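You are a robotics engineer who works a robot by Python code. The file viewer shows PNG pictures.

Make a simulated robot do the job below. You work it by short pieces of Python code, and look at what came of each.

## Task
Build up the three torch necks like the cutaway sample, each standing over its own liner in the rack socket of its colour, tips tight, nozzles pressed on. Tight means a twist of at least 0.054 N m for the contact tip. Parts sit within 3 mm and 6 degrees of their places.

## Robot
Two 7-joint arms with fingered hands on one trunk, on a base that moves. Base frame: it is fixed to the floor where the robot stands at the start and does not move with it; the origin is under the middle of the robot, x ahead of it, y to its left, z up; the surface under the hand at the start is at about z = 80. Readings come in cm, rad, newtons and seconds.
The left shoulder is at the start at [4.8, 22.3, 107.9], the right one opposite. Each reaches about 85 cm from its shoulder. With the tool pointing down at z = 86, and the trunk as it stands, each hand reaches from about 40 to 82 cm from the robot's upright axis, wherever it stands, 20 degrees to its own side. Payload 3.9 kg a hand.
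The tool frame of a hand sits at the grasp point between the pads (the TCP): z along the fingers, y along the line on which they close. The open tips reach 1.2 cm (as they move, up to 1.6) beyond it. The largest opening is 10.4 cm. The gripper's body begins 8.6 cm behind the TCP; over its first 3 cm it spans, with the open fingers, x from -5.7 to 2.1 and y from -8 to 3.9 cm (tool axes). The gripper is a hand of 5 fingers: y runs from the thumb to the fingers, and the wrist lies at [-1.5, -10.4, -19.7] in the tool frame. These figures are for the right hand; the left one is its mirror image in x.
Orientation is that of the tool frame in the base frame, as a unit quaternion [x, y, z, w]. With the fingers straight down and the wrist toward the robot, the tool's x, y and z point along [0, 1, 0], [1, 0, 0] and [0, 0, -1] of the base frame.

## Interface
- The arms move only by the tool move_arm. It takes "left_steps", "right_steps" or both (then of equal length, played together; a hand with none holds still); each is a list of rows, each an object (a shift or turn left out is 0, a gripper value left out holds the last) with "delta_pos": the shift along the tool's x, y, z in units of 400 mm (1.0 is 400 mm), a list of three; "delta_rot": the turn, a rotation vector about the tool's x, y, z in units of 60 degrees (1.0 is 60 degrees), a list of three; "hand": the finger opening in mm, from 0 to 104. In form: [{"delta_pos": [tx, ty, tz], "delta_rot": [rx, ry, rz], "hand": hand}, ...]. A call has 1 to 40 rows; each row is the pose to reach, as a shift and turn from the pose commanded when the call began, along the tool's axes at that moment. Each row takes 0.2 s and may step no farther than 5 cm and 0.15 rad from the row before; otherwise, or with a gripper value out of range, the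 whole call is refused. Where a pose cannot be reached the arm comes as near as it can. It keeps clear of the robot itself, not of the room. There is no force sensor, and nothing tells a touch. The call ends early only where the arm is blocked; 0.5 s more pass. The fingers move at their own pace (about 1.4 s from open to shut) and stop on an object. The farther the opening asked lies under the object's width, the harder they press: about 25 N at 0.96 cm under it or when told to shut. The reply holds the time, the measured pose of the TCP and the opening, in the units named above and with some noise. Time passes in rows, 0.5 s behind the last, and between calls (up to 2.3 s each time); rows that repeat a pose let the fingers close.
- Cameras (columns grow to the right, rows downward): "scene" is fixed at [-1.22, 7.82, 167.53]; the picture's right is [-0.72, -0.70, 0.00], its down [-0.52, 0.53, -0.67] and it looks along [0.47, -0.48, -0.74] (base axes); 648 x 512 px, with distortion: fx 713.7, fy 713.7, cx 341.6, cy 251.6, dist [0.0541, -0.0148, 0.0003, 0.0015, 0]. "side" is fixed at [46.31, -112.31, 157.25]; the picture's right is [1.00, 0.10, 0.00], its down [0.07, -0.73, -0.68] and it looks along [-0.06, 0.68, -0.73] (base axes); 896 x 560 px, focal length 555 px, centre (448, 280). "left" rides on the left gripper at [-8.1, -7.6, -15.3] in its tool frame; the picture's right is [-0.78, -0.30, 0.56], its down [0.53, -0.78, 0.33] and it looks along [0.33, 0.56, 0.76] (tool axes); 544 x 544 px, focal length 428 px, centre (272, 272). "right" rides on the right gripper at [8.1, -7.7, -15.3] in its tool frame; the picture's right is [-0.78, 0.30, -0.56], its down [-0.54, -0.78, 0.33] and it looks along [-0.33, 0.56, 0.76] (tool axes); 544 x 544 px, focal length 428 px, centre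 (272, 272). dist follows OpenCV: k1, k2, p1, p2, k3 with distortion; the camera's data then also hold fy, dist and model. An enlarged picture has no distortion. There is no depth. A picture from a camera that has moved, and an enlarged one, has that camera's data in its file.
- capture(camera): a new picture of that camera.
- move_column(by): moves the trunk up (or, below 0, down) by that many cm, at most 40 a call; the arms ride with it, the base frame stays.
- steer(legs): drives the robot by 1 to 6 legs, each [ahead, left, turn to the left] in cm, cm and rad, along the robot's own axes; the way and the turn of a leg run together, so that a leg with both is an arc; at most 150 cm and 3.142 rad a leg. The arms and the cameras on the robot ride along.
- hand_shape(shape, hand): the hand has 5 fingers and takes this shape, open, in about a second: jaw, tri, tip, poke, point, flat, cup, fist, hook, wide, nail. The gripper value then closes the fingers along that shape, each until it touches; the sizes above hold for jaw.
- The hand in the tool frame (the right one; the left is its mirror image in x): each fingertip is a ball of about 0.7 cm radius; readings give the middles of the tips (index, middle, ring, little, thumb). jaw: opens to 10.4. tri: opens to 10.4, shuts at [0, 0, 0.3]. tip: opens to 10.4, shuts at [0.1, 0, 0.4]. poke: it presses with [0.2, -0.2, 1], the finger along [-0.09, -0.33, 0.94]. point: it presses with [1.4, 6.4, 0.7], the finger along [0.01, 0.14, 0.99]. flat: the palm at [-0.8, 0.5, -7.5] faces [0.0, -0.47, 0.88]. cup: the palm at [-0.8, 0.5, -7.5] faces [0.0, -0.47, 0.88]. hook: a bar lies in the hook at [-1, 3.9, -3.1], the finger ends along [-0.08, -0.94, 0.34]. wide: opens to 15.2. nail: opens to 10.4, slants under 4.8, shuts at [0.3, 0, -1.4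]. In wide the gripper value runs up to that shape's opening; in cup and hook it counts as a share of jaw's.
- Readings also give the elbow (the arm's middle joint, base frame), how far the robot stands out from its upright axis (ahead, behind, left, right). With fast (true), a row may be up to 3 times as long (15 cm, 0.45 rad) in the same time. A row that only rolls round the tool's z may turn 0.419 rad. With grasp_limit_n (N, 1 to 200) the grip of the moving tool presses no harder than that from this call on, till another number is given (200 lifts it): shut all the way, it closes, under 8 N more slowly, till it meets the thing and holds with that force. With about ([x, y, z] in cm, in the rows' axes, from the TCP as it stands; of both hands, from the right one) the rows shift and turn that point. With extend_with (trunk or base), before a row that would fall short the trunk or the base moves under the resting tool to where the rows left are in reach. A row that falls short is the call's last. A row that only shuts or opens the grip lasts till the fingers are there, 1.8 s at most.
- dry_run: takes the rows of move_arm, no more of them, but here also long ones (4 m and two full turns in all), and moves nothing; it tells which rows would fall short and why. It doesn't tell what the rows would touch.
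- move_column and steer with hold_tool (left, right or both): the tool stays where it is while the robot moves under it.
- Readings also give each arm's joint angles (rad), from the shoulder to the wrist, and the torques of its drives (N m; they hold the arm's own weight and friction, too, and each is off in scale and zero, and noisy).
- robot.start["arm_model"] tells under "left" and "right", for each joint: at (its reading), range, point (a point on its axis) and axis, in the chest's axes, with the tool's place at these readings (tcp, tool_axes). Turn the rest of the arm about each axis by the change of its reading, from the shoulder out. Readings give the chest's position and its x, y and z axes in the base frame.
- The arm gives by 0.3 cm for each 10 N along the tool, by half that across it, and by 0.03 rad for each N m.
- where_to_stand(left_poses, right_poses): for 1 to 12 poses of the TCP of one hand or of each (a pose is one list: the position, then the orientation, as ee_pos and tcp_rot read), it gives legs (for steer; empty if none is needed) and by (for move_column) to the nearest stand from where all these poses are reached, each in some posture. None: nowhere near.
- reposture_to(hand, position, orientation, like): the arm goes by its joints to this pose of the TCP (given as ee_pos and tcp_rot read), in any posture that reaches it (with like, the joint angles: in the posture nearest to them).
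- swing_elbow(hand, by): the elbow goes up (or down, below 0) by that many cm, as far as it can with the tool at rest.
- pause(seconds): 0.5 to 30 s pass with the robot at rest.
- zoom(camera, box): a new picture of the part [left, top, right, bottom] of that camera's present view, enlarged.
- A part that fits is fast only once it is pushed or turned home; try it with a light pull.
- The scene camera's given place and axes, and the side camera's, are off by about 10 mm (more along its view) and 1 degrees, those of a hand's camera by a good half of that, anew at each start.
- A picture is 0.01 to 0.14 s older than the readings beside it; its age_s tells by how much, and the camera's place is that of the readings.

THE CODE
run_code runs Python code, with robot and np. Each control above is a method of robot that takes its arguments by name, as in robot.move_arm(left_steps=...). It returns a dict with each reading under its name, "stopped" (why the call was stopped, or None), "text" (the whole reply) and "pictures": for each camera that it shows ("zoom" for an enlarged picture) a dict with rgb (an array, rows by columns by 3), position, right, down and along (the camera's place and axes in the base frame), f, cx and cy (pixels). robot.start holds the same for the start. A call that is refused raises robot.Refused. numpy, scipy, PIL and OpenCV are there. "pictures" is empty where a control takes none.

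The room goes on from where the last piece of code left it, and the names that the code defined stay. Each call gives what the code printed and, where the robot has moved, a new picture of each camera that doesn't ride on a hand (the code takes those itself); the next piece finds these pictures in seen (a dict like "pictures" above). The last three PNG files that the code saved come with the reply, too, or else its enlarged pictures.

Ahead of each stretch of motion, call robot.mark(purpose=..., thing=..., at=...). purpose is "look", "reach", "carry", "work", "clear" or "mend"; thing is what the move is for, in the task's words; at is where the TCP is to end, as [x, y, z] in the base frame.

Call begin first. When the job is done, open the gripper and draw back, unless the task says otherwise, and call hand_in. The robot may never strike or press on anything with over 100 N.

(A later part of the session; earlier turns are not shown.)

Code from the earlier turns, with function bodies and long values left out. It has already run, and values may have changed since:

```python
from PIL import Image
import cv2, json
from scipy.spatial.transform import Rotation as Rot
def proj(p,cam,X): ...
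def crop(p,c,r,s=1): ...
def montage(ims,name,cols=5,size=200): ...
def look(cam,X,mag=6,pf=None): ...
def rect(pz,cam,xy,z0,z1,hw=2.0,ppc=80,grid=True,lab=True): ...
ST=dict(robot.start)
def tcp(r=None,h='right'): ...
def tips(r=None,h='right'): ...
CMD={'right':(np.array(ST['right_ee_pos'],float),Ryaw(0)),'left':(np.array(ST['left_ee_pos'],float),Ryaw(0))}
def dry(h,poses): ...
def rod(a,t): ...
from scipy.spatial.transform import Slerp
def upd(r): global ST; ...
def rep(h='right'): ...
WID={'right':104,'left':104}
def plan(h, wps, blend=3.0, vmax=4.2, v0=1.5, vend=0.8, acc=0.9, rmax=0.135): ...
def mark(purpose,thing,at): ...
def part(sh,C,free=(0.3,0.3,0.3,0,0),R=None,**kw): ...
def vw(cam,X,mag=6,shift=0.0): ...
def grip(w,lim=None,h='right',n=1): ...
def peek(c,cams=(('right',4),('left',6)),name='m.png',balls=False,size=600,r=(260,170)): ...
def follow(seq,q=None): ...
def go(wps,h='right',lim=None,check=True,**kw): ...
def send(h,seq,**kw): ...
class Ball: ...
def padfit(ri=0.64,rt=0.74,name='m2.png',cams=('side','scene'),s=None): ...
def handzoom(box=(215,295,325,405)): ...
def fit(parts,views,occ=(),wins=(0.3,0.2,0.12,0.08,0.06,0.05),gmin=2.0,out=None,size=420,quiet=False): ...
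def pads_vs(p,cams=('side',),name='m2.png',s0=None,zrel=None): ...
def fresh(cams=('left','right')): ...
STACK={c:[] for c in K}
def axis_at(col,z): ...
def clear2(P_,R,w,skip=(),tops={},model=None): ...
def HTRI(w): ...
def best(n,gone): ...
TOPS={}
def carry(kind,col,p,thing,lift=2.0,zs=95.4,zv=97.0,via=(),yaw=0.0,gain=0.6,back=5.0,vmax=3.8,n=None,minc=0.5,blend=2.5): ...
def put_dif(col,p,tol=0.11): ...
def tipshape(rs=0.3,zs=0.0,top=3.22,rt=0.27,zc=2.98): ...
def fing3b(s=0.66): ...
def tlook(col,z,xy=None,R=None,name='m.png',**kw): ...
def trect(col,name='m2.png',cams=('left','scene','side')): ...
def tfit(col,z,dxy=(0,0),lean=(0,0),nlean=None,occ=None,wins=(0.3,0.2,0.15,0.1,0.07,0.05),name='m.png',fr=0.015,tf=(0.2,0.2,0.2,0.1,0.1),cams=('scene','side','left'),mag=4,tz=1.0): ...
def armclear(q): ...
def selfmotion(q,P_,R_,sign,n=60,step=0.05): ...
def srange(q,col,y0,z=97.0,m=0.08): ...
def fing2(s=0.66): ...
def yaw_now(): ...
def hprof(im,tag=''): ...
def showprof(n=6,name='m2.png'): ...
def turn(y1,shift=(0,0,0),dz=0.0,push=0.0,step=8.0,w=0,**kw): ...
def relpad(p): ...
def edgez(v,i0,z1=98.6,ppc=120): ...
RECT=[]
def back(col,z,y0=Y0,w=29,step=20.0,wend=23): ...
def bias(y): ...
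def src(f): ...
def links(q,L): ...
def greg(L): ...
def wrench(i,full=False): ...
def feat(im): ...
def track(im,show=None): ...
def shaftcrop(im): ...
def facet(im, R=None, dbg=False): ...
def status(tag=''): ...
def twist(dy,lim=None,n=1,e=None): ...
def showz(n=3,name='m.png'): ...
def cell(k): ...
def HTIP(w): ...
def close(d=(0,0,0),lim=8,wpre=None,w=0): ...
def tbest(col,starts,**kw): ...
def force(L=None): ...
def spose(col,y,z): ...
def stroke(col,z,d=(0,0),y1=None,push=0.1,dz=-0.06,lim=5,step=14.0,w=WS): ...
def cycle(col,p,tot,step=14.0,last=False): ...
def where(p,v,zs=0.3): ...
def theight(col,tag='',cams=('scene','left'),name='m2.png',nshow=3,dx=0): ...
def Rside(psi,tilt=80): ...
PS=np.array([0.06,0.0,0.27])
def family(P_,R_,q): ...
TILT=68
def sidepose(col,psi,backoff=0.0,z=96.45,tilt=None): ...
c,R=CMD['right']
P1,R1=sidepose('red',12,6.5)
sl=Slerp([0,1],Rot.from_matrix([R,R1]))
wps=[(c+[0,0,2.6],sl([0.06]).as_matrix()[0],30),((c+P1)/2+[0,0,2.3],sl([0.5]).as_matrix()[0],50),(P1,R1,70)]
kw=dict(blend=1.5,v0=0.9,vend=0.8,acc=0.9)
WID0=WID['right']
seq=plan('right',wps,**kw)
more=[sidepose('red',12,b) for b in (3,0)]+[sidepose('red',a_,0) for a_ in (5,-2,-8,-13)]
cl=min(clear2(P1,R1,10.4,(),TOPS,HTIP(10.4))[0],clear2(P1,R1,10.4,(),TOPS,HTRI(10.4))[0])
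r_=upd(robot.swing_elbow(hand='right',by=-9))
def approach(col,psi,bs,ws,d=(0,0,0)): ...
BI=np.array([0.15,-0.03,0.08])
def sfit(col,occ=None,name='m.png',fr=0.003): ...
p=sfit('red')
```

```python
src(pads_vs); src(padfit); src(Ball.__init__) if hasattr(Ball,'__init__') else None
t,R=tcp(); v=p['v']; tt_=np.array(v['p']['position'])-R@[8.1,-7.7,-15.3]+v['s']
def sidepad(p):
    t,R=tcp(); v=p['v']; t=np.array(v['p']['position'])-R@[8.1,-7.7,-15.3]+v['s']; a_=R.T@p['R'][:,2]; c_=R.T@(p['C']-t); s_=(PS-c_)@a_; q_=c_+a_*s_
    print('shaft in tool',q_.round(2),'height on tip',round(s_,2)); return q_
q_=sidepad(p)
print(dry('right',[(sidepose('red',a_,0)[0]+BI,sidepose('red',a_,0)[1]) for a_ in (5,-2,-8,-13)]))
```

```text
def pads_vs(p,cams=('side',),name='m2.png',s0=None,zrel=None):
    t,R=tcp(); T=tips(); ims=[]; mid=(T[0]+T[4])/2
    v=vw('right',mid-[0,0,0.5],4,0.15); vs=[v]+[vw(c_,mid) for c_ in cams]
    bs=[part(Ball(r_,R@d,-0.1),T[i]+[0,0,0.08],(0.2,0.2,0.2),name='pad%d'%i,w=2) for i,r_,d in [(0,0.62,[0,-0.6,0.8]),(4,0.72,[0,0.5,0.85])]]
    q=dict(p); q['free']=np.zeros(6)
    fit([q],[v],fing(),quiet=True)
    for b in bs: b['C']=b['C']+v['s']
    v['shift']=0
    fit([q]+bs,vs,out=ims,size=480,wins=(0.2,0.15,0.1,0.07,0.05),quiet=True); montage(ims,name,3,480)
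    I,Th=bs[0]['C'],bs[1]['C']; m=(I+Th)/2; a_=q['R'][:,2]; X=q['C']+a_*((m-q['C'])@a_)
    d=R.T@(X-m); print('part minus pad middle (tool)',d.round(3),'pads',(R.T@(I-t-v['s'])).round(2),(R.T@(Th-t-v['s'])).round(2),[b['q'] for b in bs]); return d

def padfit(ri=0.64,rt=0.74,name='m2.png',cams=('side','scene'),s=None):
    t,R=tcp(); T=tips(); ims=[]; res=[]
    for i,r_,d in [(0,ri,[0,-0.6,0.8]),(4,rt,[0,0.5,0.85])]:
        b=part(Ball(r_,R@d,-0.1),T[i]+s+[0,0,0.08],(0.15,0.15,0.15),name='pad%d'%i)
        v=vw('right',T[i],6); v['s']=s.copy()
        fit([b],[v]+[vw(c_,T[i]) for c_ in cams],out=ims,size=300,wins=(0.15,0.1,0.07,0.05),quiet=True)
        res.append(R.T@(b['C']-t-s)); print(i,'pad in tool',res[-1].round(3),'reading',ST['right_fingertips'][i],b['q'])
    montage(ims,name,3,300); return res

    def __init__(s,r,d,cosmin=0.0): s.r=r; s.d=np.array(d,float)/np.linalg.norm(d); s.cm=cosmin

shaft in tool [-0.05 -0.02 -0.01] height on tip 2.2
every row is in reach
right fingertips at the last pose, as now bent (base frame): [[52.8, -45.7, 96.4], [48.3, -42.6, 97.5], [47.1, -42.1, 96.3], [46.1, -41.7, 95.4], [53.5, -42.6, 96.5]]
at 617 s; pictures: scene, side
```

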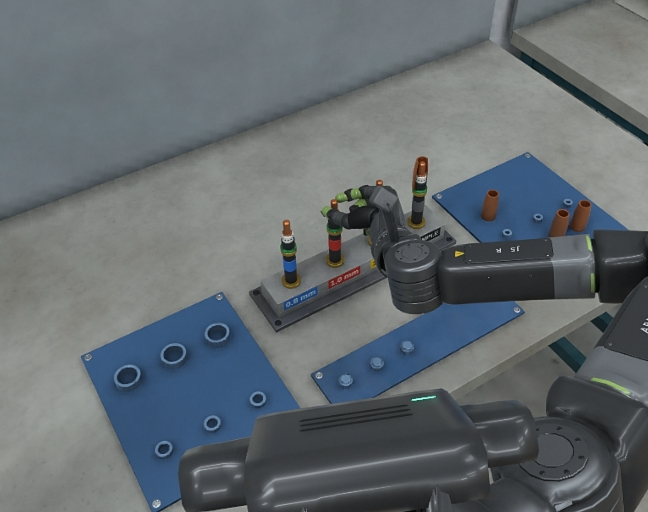

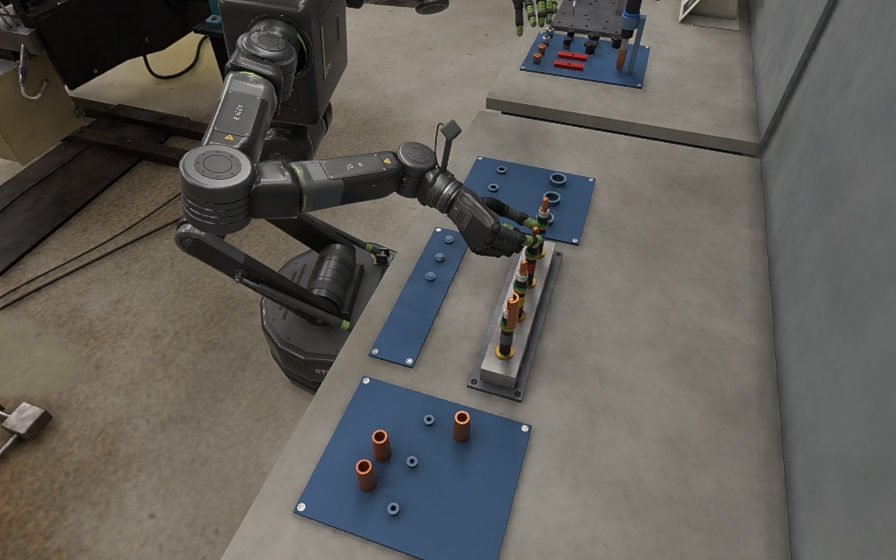

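```python
def pads_side(p,cams=('side','scene','left'),name='m2.png'):
    t,R=tcp(); T=tips(); ims=[]; mid=(T[0]+T[4])/2
    v=vw('right',mid,4,0.15); vs=[v]+[vw(c_,mid) for c_ in cams]
    q=dict(p); q['free']=np.zeros(6); q['zr']=(1.25,4)
    fit([q],[v],fing2(),quiet=True,wins=(0.3,0.2,0.15,0.1,0.07,0.05))
    tr=np.array(v['p']['position'])-R@[8.1,-7.7,-15.3]+v['s']
    ft=np.array(ST['right_fingertips'])
    bs=[part(Ball(r_,R@d,-0.1),tr+R@(ft[i]+[0,0,-0.08]),(0.2,0.2,0.2),name='pad%d'%i,w=2) for i,r_,d in [(0,0.62,[0,-0.6,0.8]),(4,0.72,[0,0.5,0.85])]]
    v['shift']=0.05
    if 'left' in cams: vs[-1]['s']=np.array([-0.08,0.01,0.1])
    fit([q]+bs,vs,out=ims,size=480,wins=(0.25,0.2,0.15,0.1,0.07,0.05),quiet=True); montage(ims,name,2,480)
    tr=np.array(v['p']['position'])-R@[8.1,-7.7,-15.3]+v['s']
    I,Th=bs[0]['C'],bs[1]['C']; m=(I+Th)/2; a_=q['R'][:,2]; X=q['C']+a_*((m-q['C'])@a_)
    hz=R[:,2].copy(); hz[2]=0; hz/=np.linalg.norm(hz); d=X-m
    print('shaft minus pad middle: ahead %.3f across %.3f height %.2f'%(d@hz,d@R[:,1],m[2]-q['C'][2]),'pads',(R.T@(I-tr)).round(2),(R.T@(Th-tr)).round(2),[b['q'] for b in bs]); return d
d=pads_side(p)
```

```text
shaft minus pad middle: ahead -0.282 across -0.092 height 2.15 pads [0.   1.65 0.25] [-0.09 -1.54  0.35] [{'right': 0.76, 'side': 0.6, 'scene': 0.68, 'left': 0.81}, {'right': 0.73, 'side': 0.3, 'scene': 0.75, 'left': 0.51}]
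at 617 s; pictures: m2.png
```

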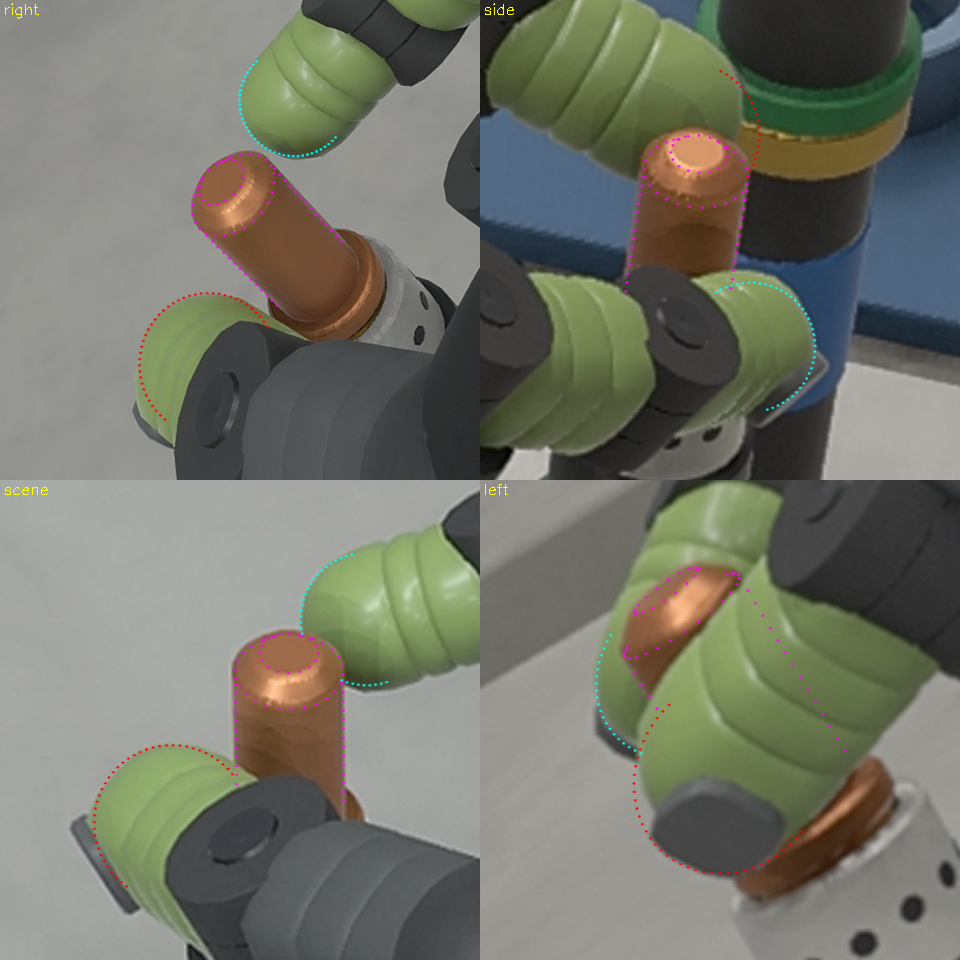

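```python
c,R=CMD['right']; hz=np.array([np.cos(np.radians(12)),np.sin(np.radians(12)),0])
c=c-0.17*hz+R@[0,-0.05,0]
send('right',[(c,R,14)]); fresh(); print(ST['right_fingertips'])
d=pads_side(p)
SB=(235,300,345,410)
def sz(box=(225,290,325,390)): return handzoom(box).copy()
SZ_=[sz()]; Image.fromarray(cv2.resize(SZ_[0],(900,900))).save('m.png')
```

```text
t 617.8 right pos [ 52.81 -44.06  96.52] err [ 0.061  0.158 -0.056] roterr(deg) [ 0.196 -0.35  -0.126] w 1.67 q [1.316, 1.497, -1.506, 2.159, 0.047, -1.112, 3.012]
[[0.14, 1.45, 0.38], [-0.83, -0.47, -4.66], [-2.43, -0.69, -5.54], [-3.63, -0.79, -6.19], [0.01, -1.42, 0.17]]
shaft minus pad middle: ahead -0.076 across -0.069 height 2.18 pads [-0.03  1.34  0.27] [-0.14 -1.12  0.29] [{'right': 0.79, 'side': 0.62, 'scene': 0.71, 'left': 0.53}, {'right': 0.63, 'side': 0.47, 'scene': 0.57, 'left': 0.59}]
at 618 s; pictures: scene, side, m2.png, m.png
```

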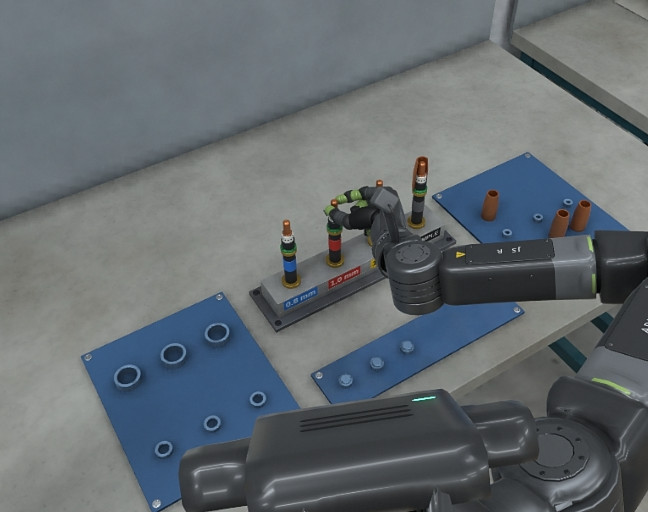

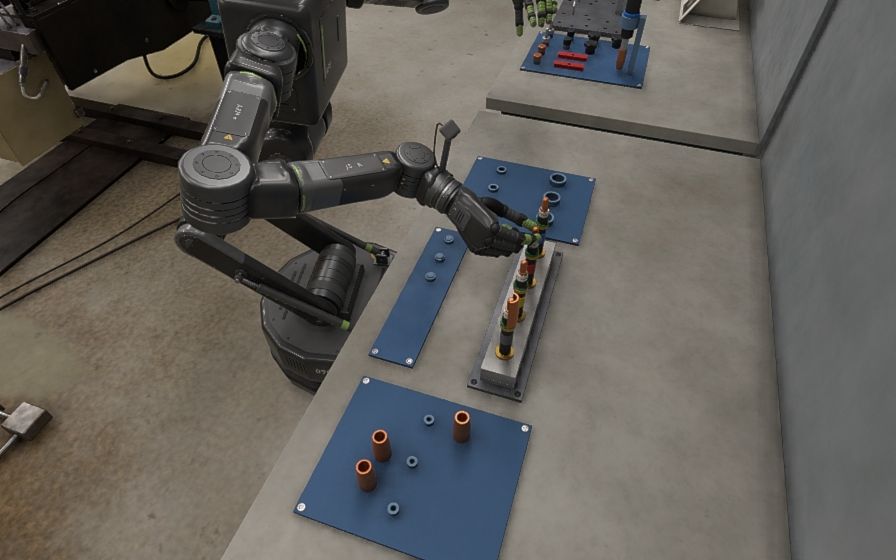

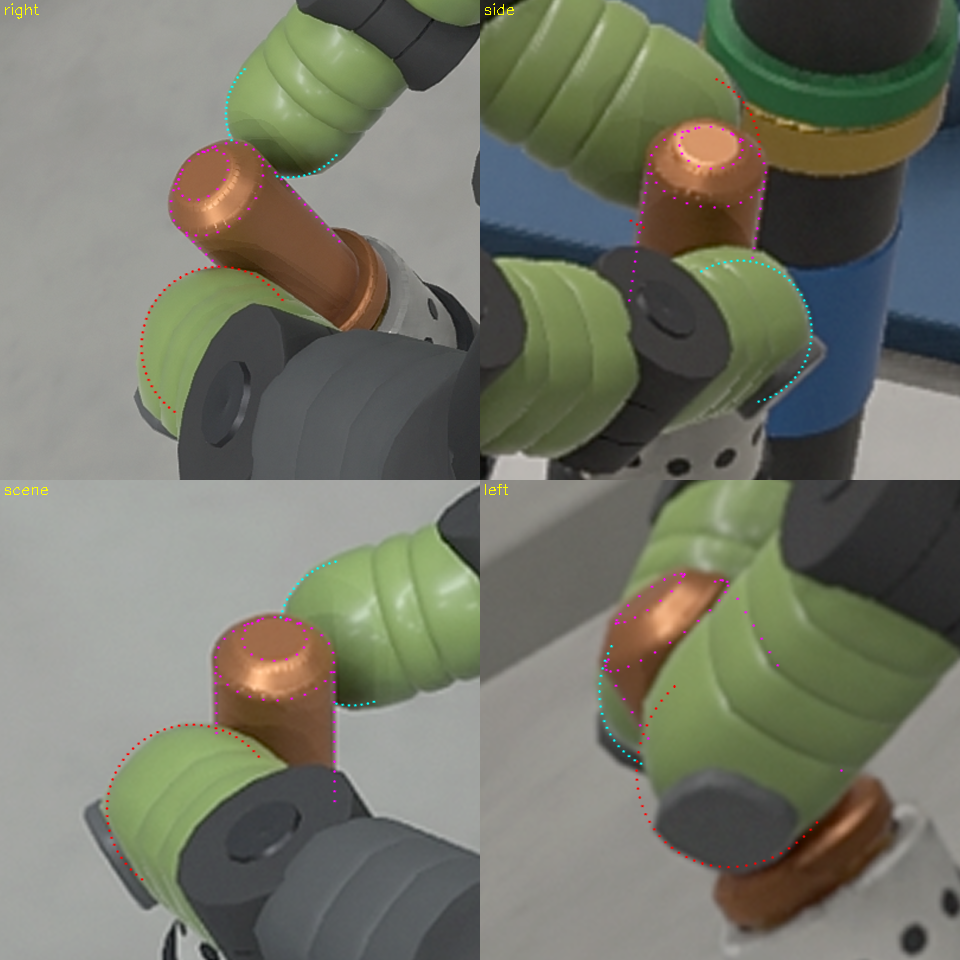

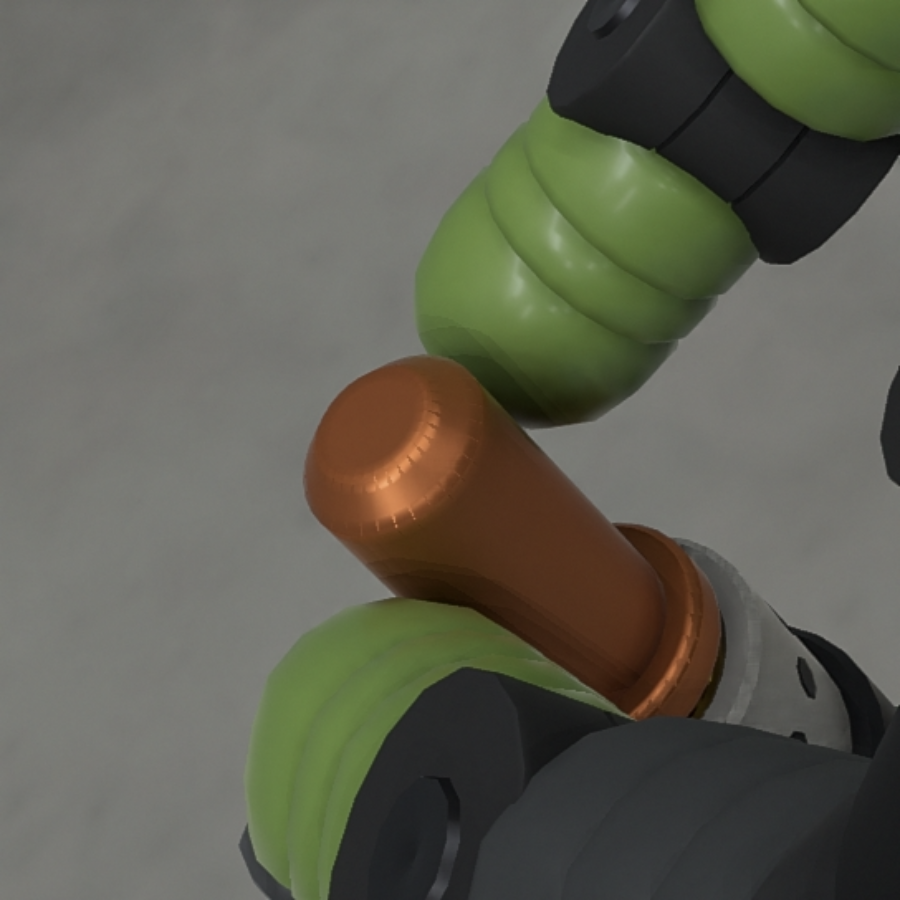

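```python
mark('work','contact tip on the red neck',CMD['right'][0])
close((0,0,0),lim=18); print(force().round(1))
SZ_.append(sz()); Image.fromarray(np.hstack([cv2.resize(s_,(800,800)) for s_ in SZ_[-2:]])).save('m.png')
def views(col,name='m3.png'):
    a=axis_at(col,96.4); ims=[]
    for cm in ('scene','side','left'):
        pz=look(cm,a,6); ims.append(cv2.resize(crop({'rgb':pz['rgb']},proj(pz,cm,a),110),(520,520)) if False else None)
peek(axis_at('red',96.4),cams=(('scene',6),('side',6),('left',6)),name='m3.png',size=520,r=(270,130))
```

```text
t 619.8 right pos [ 52.66 -44.25  96.59] err [-0.089 -0.032  0.014] roterr(deg) [ 0.186 -0.256 -0.119] w 1.0 q [1.318, 1.499, -1.503, 2.159, 0.052, -1.11, 3.007]
[[0.1, 1.01, 0.29], [-0.89, -0.3, -5.93], [-2.5, -0.53, -6.55], [-3.75, -0.56, -7.0], [0.01, -0.99, 0.2]]
[-0.9  0.1 -2.7]
at 620 s; pictures: scene, side, m.png, m3.png
```

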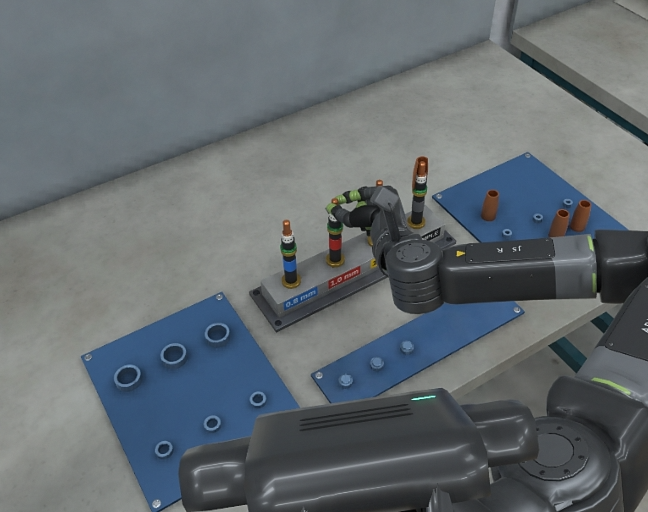

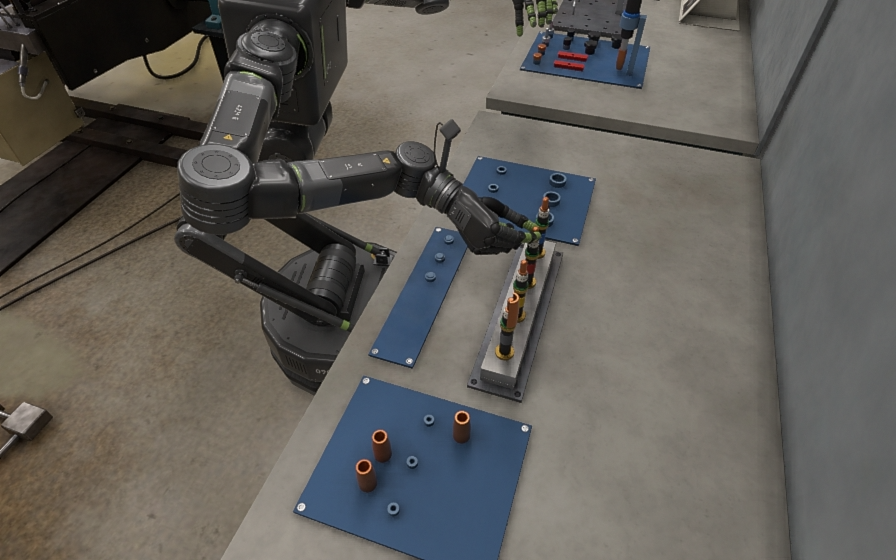

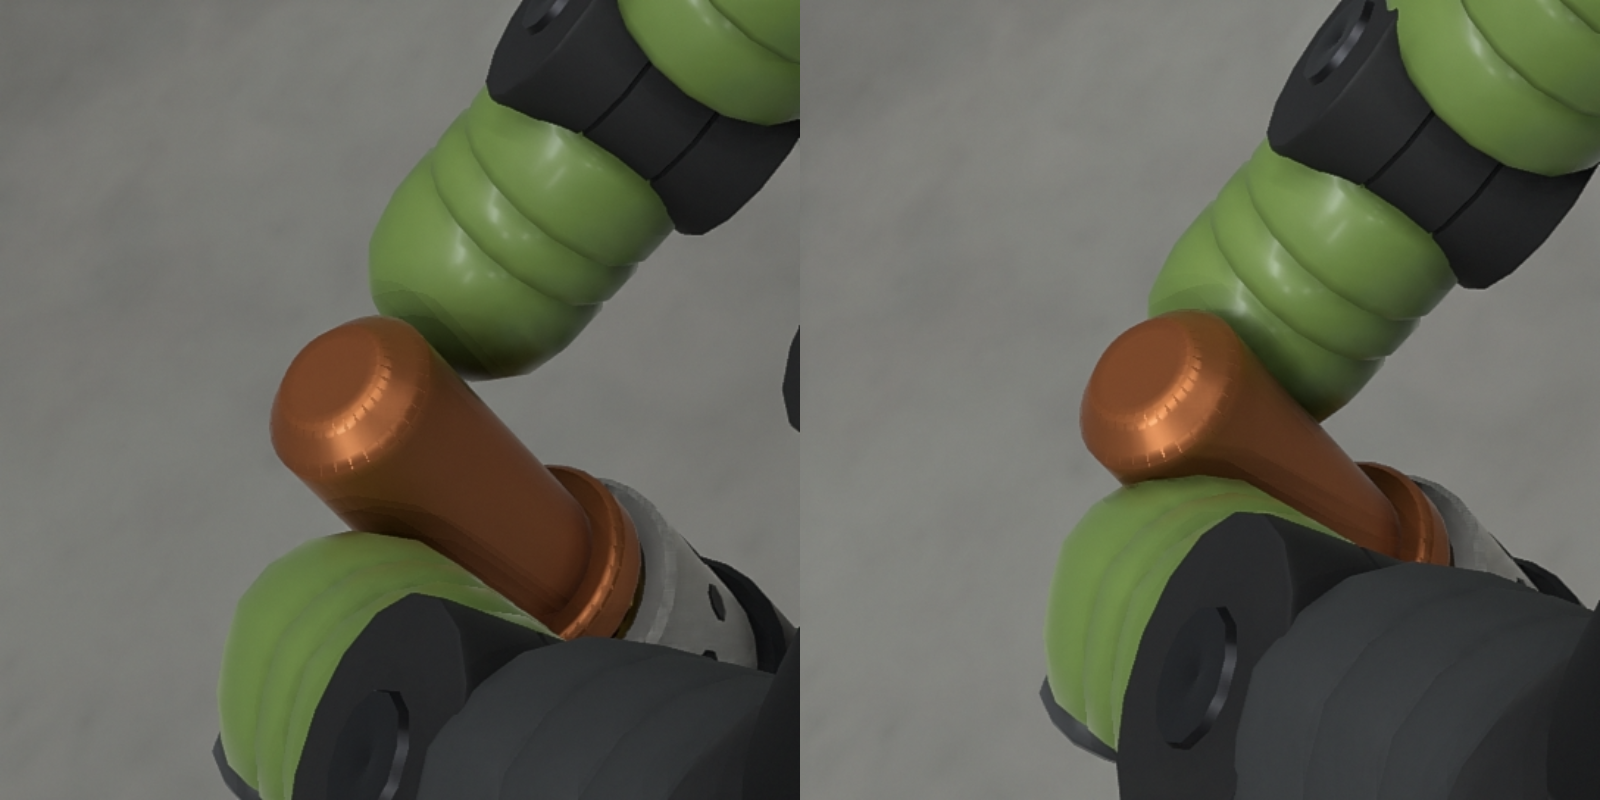

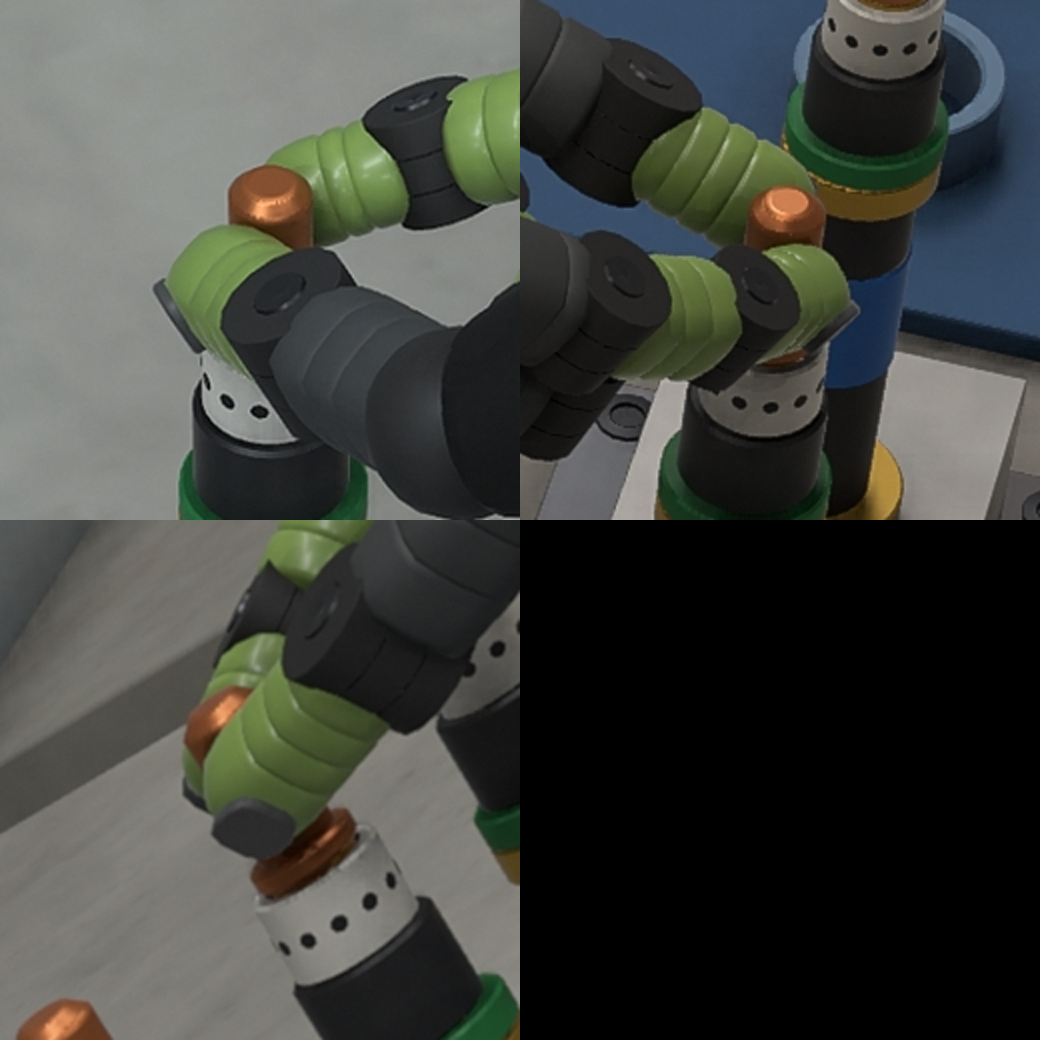

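```python
ES=np.array([0.03,0,0.24])
def stwist(dy,n=1):
    c,R=CMD['right']; A=c+R@ES; seq=[]
    for i in range(n):
        R_=rod([0,0,1],np.radians(-dy*(i+1)/n))@R; seq.append((A-R_@ES,R_,0))
    send('right',seq); fresh(); Rt_=Rot.from_quat(ST['right_tcp_rot']).as_matrix()
    print('psi',round(np.degrees(np.arctan2(Rt_[1,2],Rt_[0,2])),2),ST['right_fingertips'][0],ST['right_fingertips'][4],'F',force().round(1))
def topcrop(im):
    ref=SZ_[1]; F_=feat(im); T0=feat(ref)[225:325,195:295]; m=cv2.matchTemplate(F_,T0,cv2.TM_CCOEFF_NORMED); j,i=np.unravel_index(m.argmax(),m.shape)
    c_=cv2.copyMakeBorder(im,40,40,40,40,cv2.BORDER_REPLICATE)[j+20:j+160,i+25:i+165].astype(np.float32); c_=cv2.resize(c_,None,fx=3.8,fy=3.8,interpolation=cv2.INTER_CUBIC); g=c_.mean(2); hp=g-cv2.GaussianBlur(g,(0,0),8)
    print('shaft shift px',i-195,j-225,round(float(m.max()),2)); return np.dstack([np.clip(128+hp*9,0,255).astype(np.uint8)]*3)
def shows(n=3,name='m.png'):
    Image.fromarray(np.vstack([np.hstack([cv2.resize(s_,(532,532)) for s_ in SZ_[-n:]]),np.hstack([topcrop(s_) for s_ in SZ_[-n:]])])).save(name)
stwist(8.4); SZ_.append(sz()); shows(2)
```

```text
t 620.4 right pos [ 52.79 -44.11  96.59] err [0.045 0.074 0.014] roterr(deg) [ 0.361 -0.037  0.377] w 1.0 q [1.164, 1.41, -1.325, 2.173, 0.07, -1.346, 3.009]
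psi 4.12 [0.1, 1.01, 0.29] [0.01, -0.99, 0.2] F [ 0.3  0.8 -3.2]
shaft shift px 0 0 1.0
shaft shift px 1 -3 0.97
at 620 s; pictures: scene, side, m.png
```

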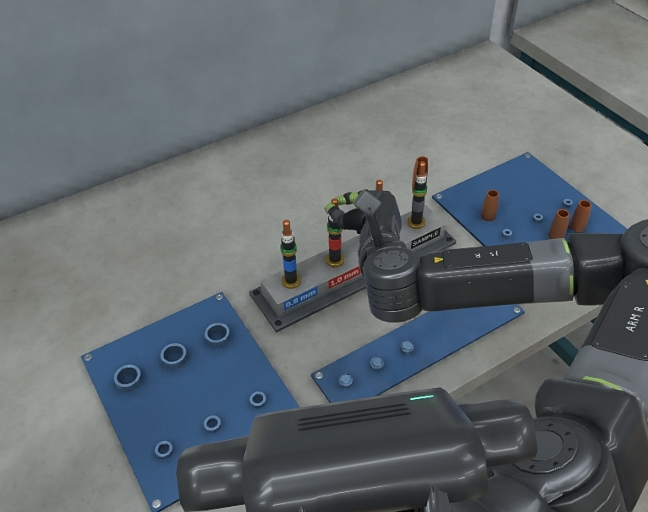

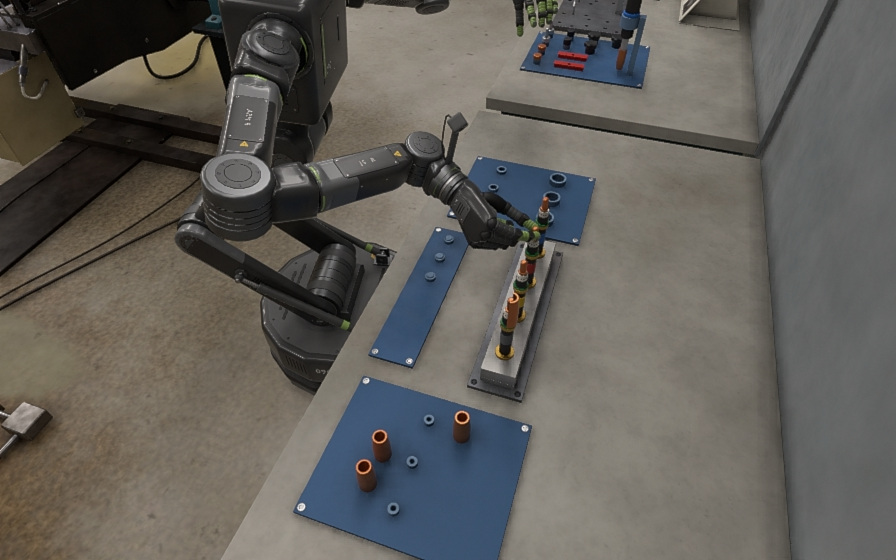

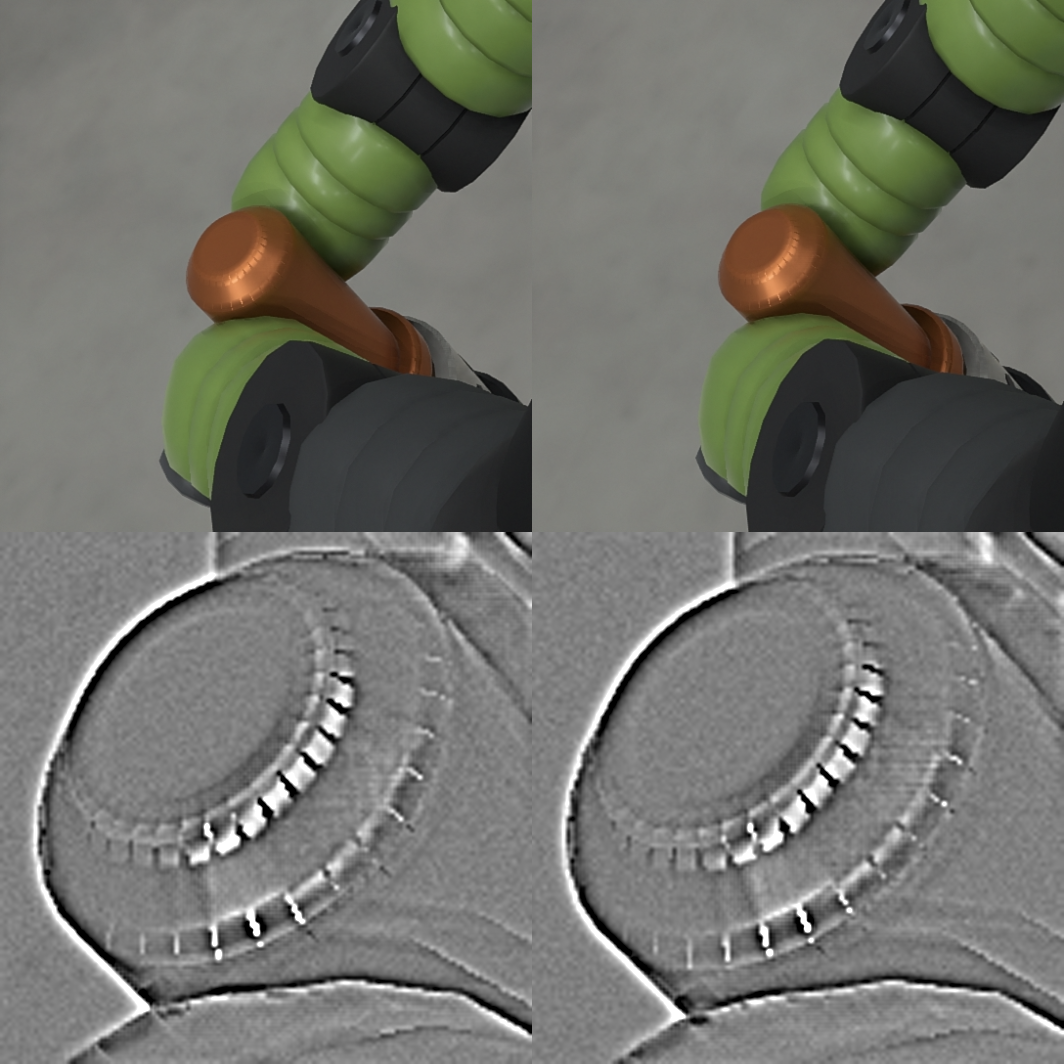

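```python
stwist(8.4); SZ_.append(sz()); shows(3)
def fshift(a,b):
    out={}
    for n_,(x0,y0,x1,y1) in {'idx tip':(300,130,400,215),'idx joint':(335,20,470,150),'th tip':(175,350,250,480),'th joint':(240,390,320,515)}.items():
        A_=feat(a)[...,2]; B_=feat(b)[...,2]; m=cv2.matchTemplate(B_[max(0,y0-20):y1+20,x0-20:x1+20],A_[y0:y1,x0:x1],cv2.TM_CCOEFF_NORMED); j,i=np.unravel_index(m.argmax(),m.shape)
        def sub(u,v,w): return 0.5*(u-w)/(u-2*v+w)
        try: out[n_]=(round(i-20+sub(*m[j,i-1:i+2]),1),round(j-min(20,y0)+sub(*m[j-1:j+2,i]),1),round(float(m.max()),2))
        except Exception: out[n_]=None
    return out
for s_ in SZ_[2:]: print(str(fshift(SZ_[1],s_)).replace('np.float32','').replace('np.float64',''))
```

```text
t 621.0 right pos [ 52.87 -44.08  96.58] err [0.125 0.07  0.004] roterr(deg) [ 0.177 -0.151  0.225] w 0.98 q [1.173, 1.304, -1.309, 2.155, 0.079, -1.573, 3.023]
psi -4.5 [0.1, 1.01, 0.29] [0.01, -0.99, 0.2] F [-0.2  1.  -2.8]
shaft shift px 0 0 1.0
shaft shift px 1 -3 0.97
shaft shift px -4 -6 0.92
{'idx tip': ((-1.4), (-1.7), 0.95), 'idx joint': ((-2.9), (-2.7), 0.97), 'th tip': ((4.0), (-2.8), 0.99), 'th joint': ((3.1), (-1.4), 0.98)}
{'idx tip': ((-0.2), (-1.9), 0.9), 'idx joint': ((-3.2), (-3.7), 0.95), 'th tip': ((8.9), (-8.1), 0.98), 'th joint': ((6.8), (-4.4), 0.97)}
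at 621 s; pictures: scene, side, m.png
```

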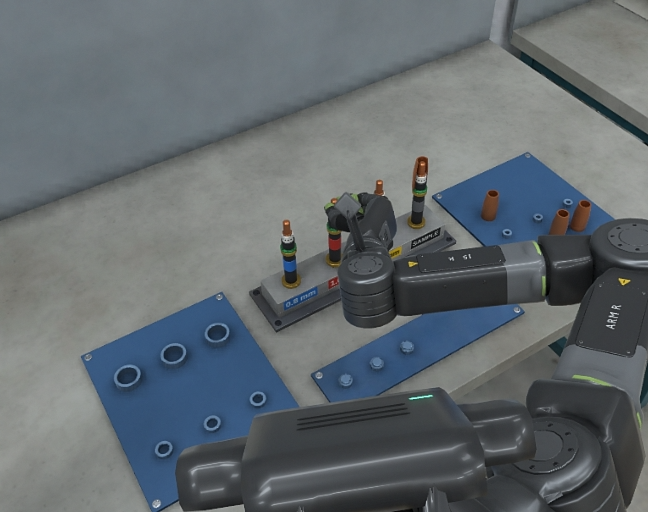

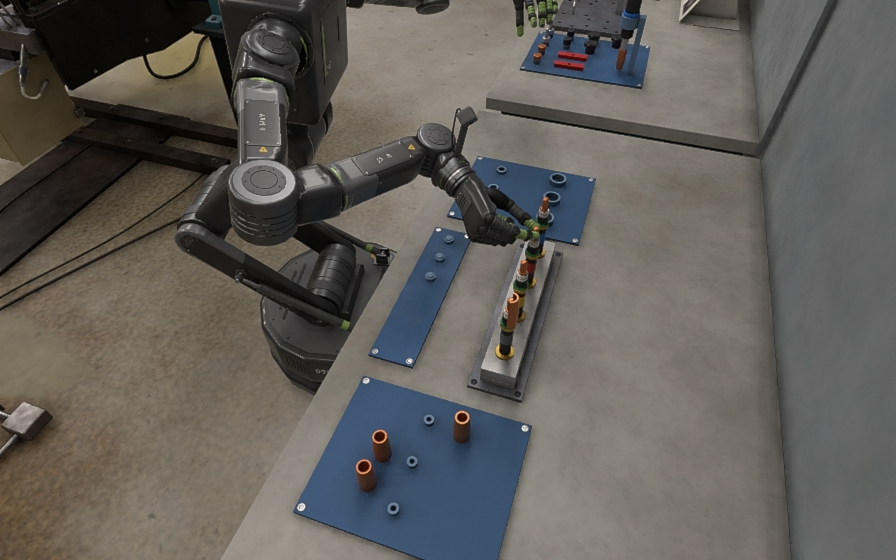

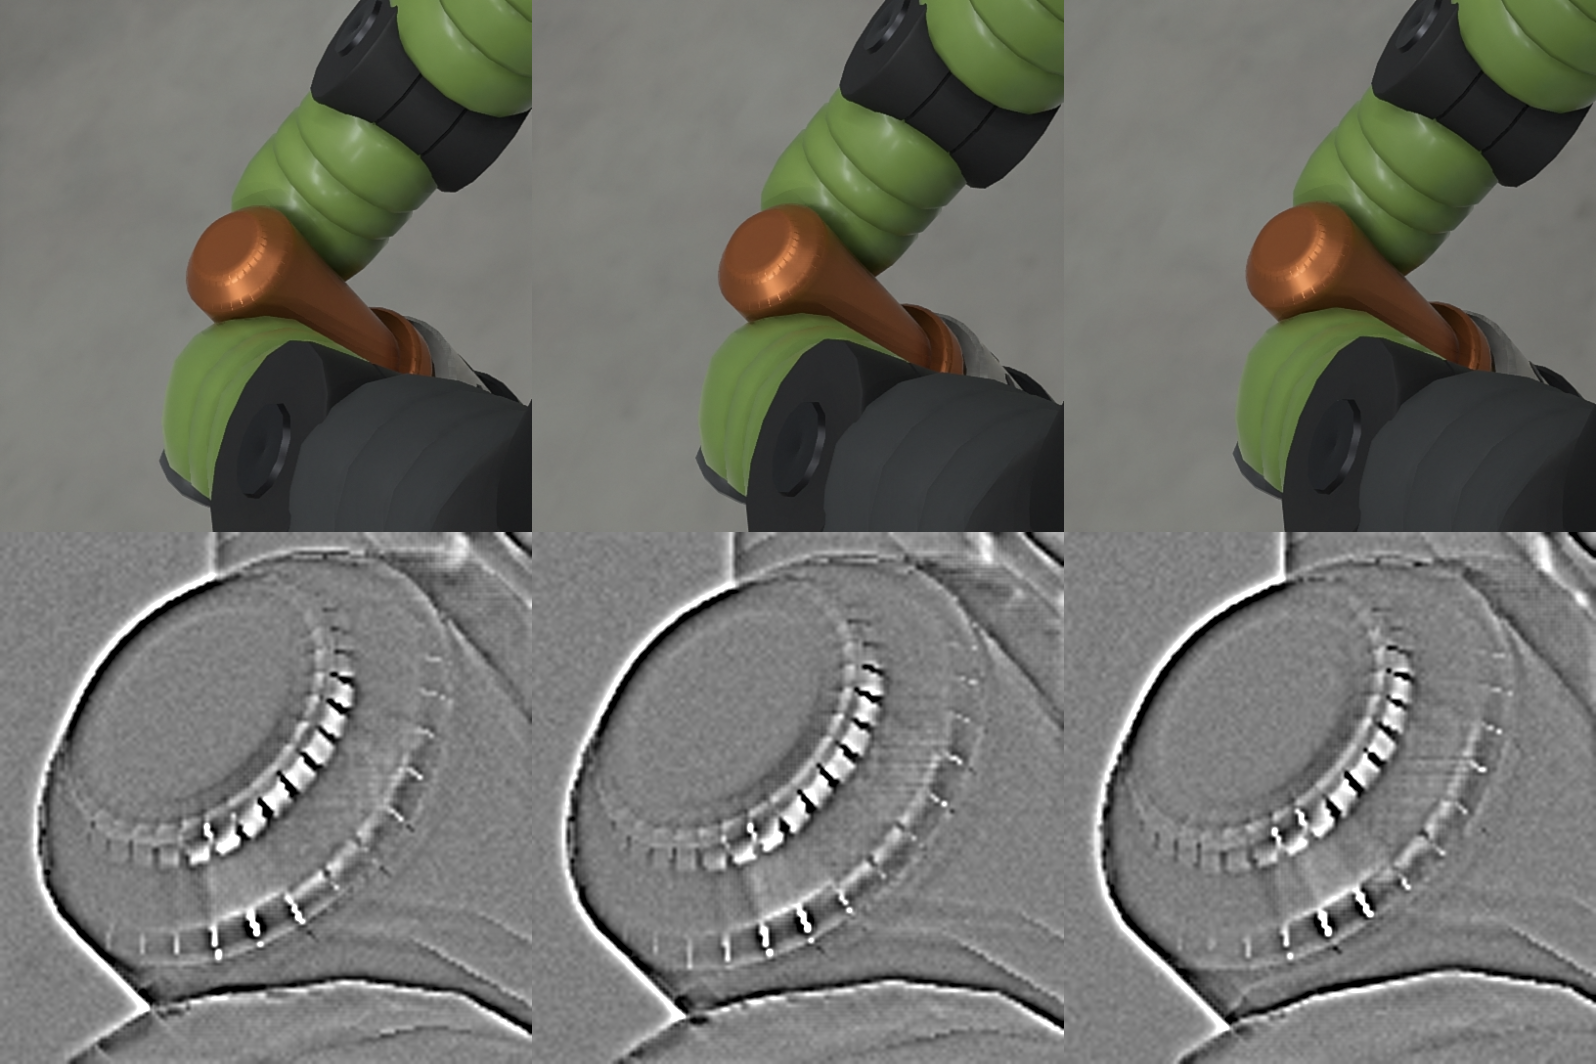

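```python
grip(0,lim=25); SZ_.append(sz())
stwist(8.4); SZ_.append(sz()); shows(3)
for s_ in SZ_[2:]: print(str(fshift(SZ_[1],s_)).replace('np.float32','').replace('np.float64',''))
```

```text
t 621.7 right pos [ 52.72 -44.02  96.53] err [-0.025  0.13  -0.046] roterr(deg) [ 0.241 -0.153  0.13 ] w 0.86 q [1.173, 1.3, -1.309, 2.154, 0.08, -1.578, 3.023]
t 622.6 right pos [ 52.71 -44.07  96.69] err [-0.04   0.046  0.114] roterr(deg) [0.174 0.056 0.015] w 0.84 q [1.117, 1.18, -1.22, 2.107, 0.068, -1.785, 3.012]
psi -13.12 [0.1, 1.01, 0.29] [-0.01, -0.8, 0.18] F [-0.6  1.9 -2.5]
shaft shift px -4 -6 0.92
shaft shift px -5 -9 0.81
shaft shift px -4 -12 0.78
{'idx tip': ((-1.4), (-1.7), 0.95), 'idx joint': ((-2.9), (-2.7), 0.97), 'th tip': ((4.0), (-2.8), 0.99), 'th joint': ((3.1), (-1.4), 0.98)}
{'idx tip': ((-0.2), (-1.9), 0.9), 'idx joint': ((-3.2), (-3.7), 0.95), 'th tip': ((8.9), (-8.1), 0.98), 'th joint': ((6.8), (-4.4), 0.97)}
{'idx tip': ((2.3), (0.8), 0.9), 'idx joint': ((-1.0), (-1.0), 0.96), 'th tip': ((11.1), (-15.7), 0.99), 'th joint': ((10.6), (-16.9), 0.95)}
{'idx tip': ((4.3), (0.7), 0.83), 'idx joint': ((-0.8), (-2.2), 0.94), 'th tip': ((15.1), (-18.8), 0.98), 'th joint': None}
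at 623 s; pictures: scene, side, m.png
```

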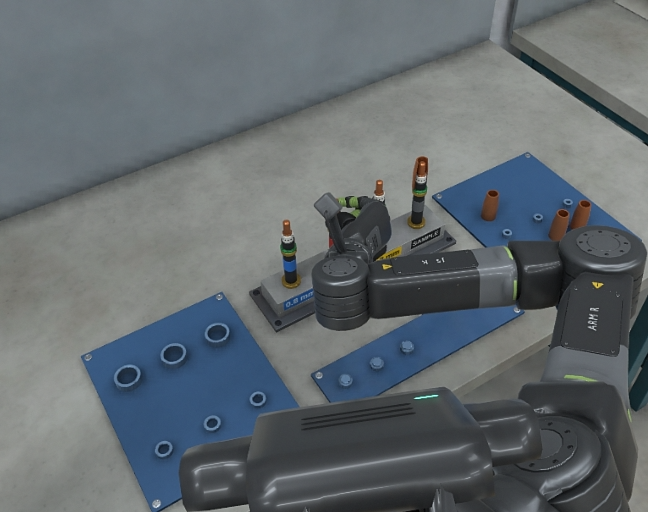

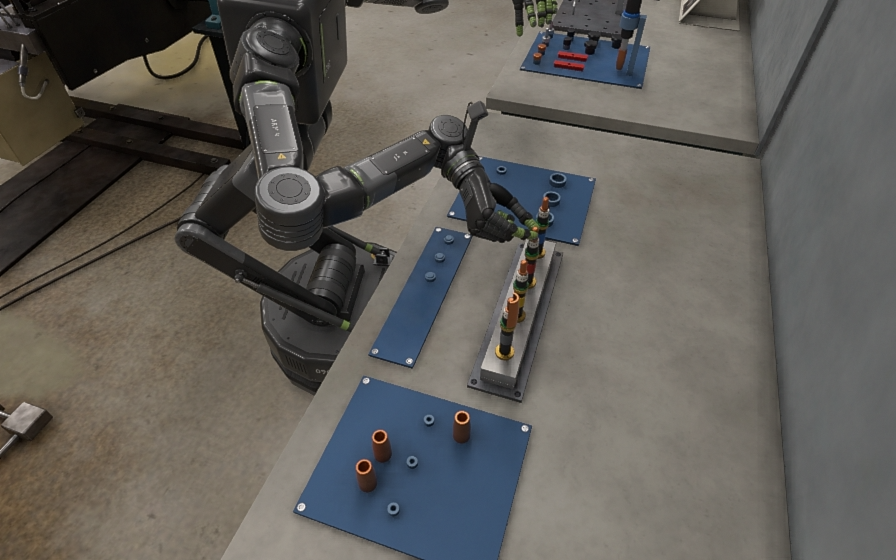

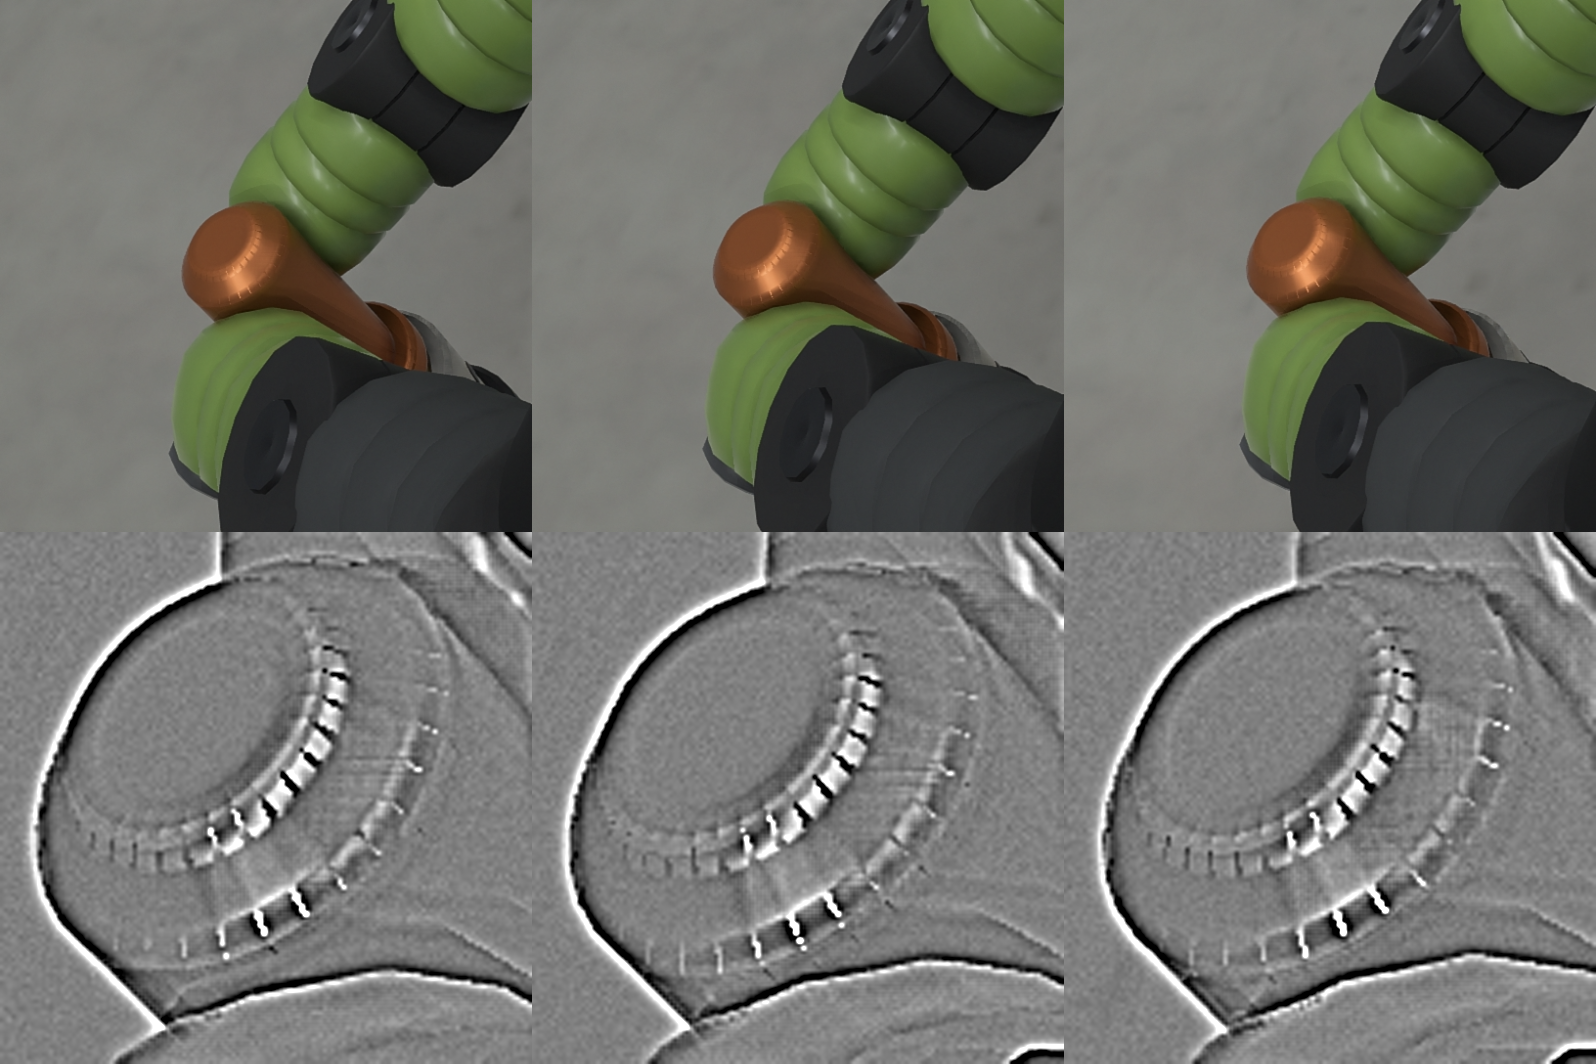

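```python
def holes(col,cam='left'):
    im=rect(look(cam,axis_at(col,94.4),6),cam,axis_at(col,94.4)[:2],92.6,95.6,hw=1.4,ppc=180,grid=False); return im
RB=RECT[-1][:,264:]
now=rect(look('left',axis_at('red',96),6),'left',axis_at('red',96)[:2],92.6,98.6,hw=1.1,ppc=120,grid=False)
Image.fromarray(cv2.resize(np.hstack([RB,now]),None,fx=1.5,fy=1.5)).save('m.png')
peek(axis_at('red',84.5),cams=(('scene',6),('side',6),('left',6)),name='m3.png',size=520,r=(270,130))
```

```text
at 623 s; pictures: m.png, m3.png
```

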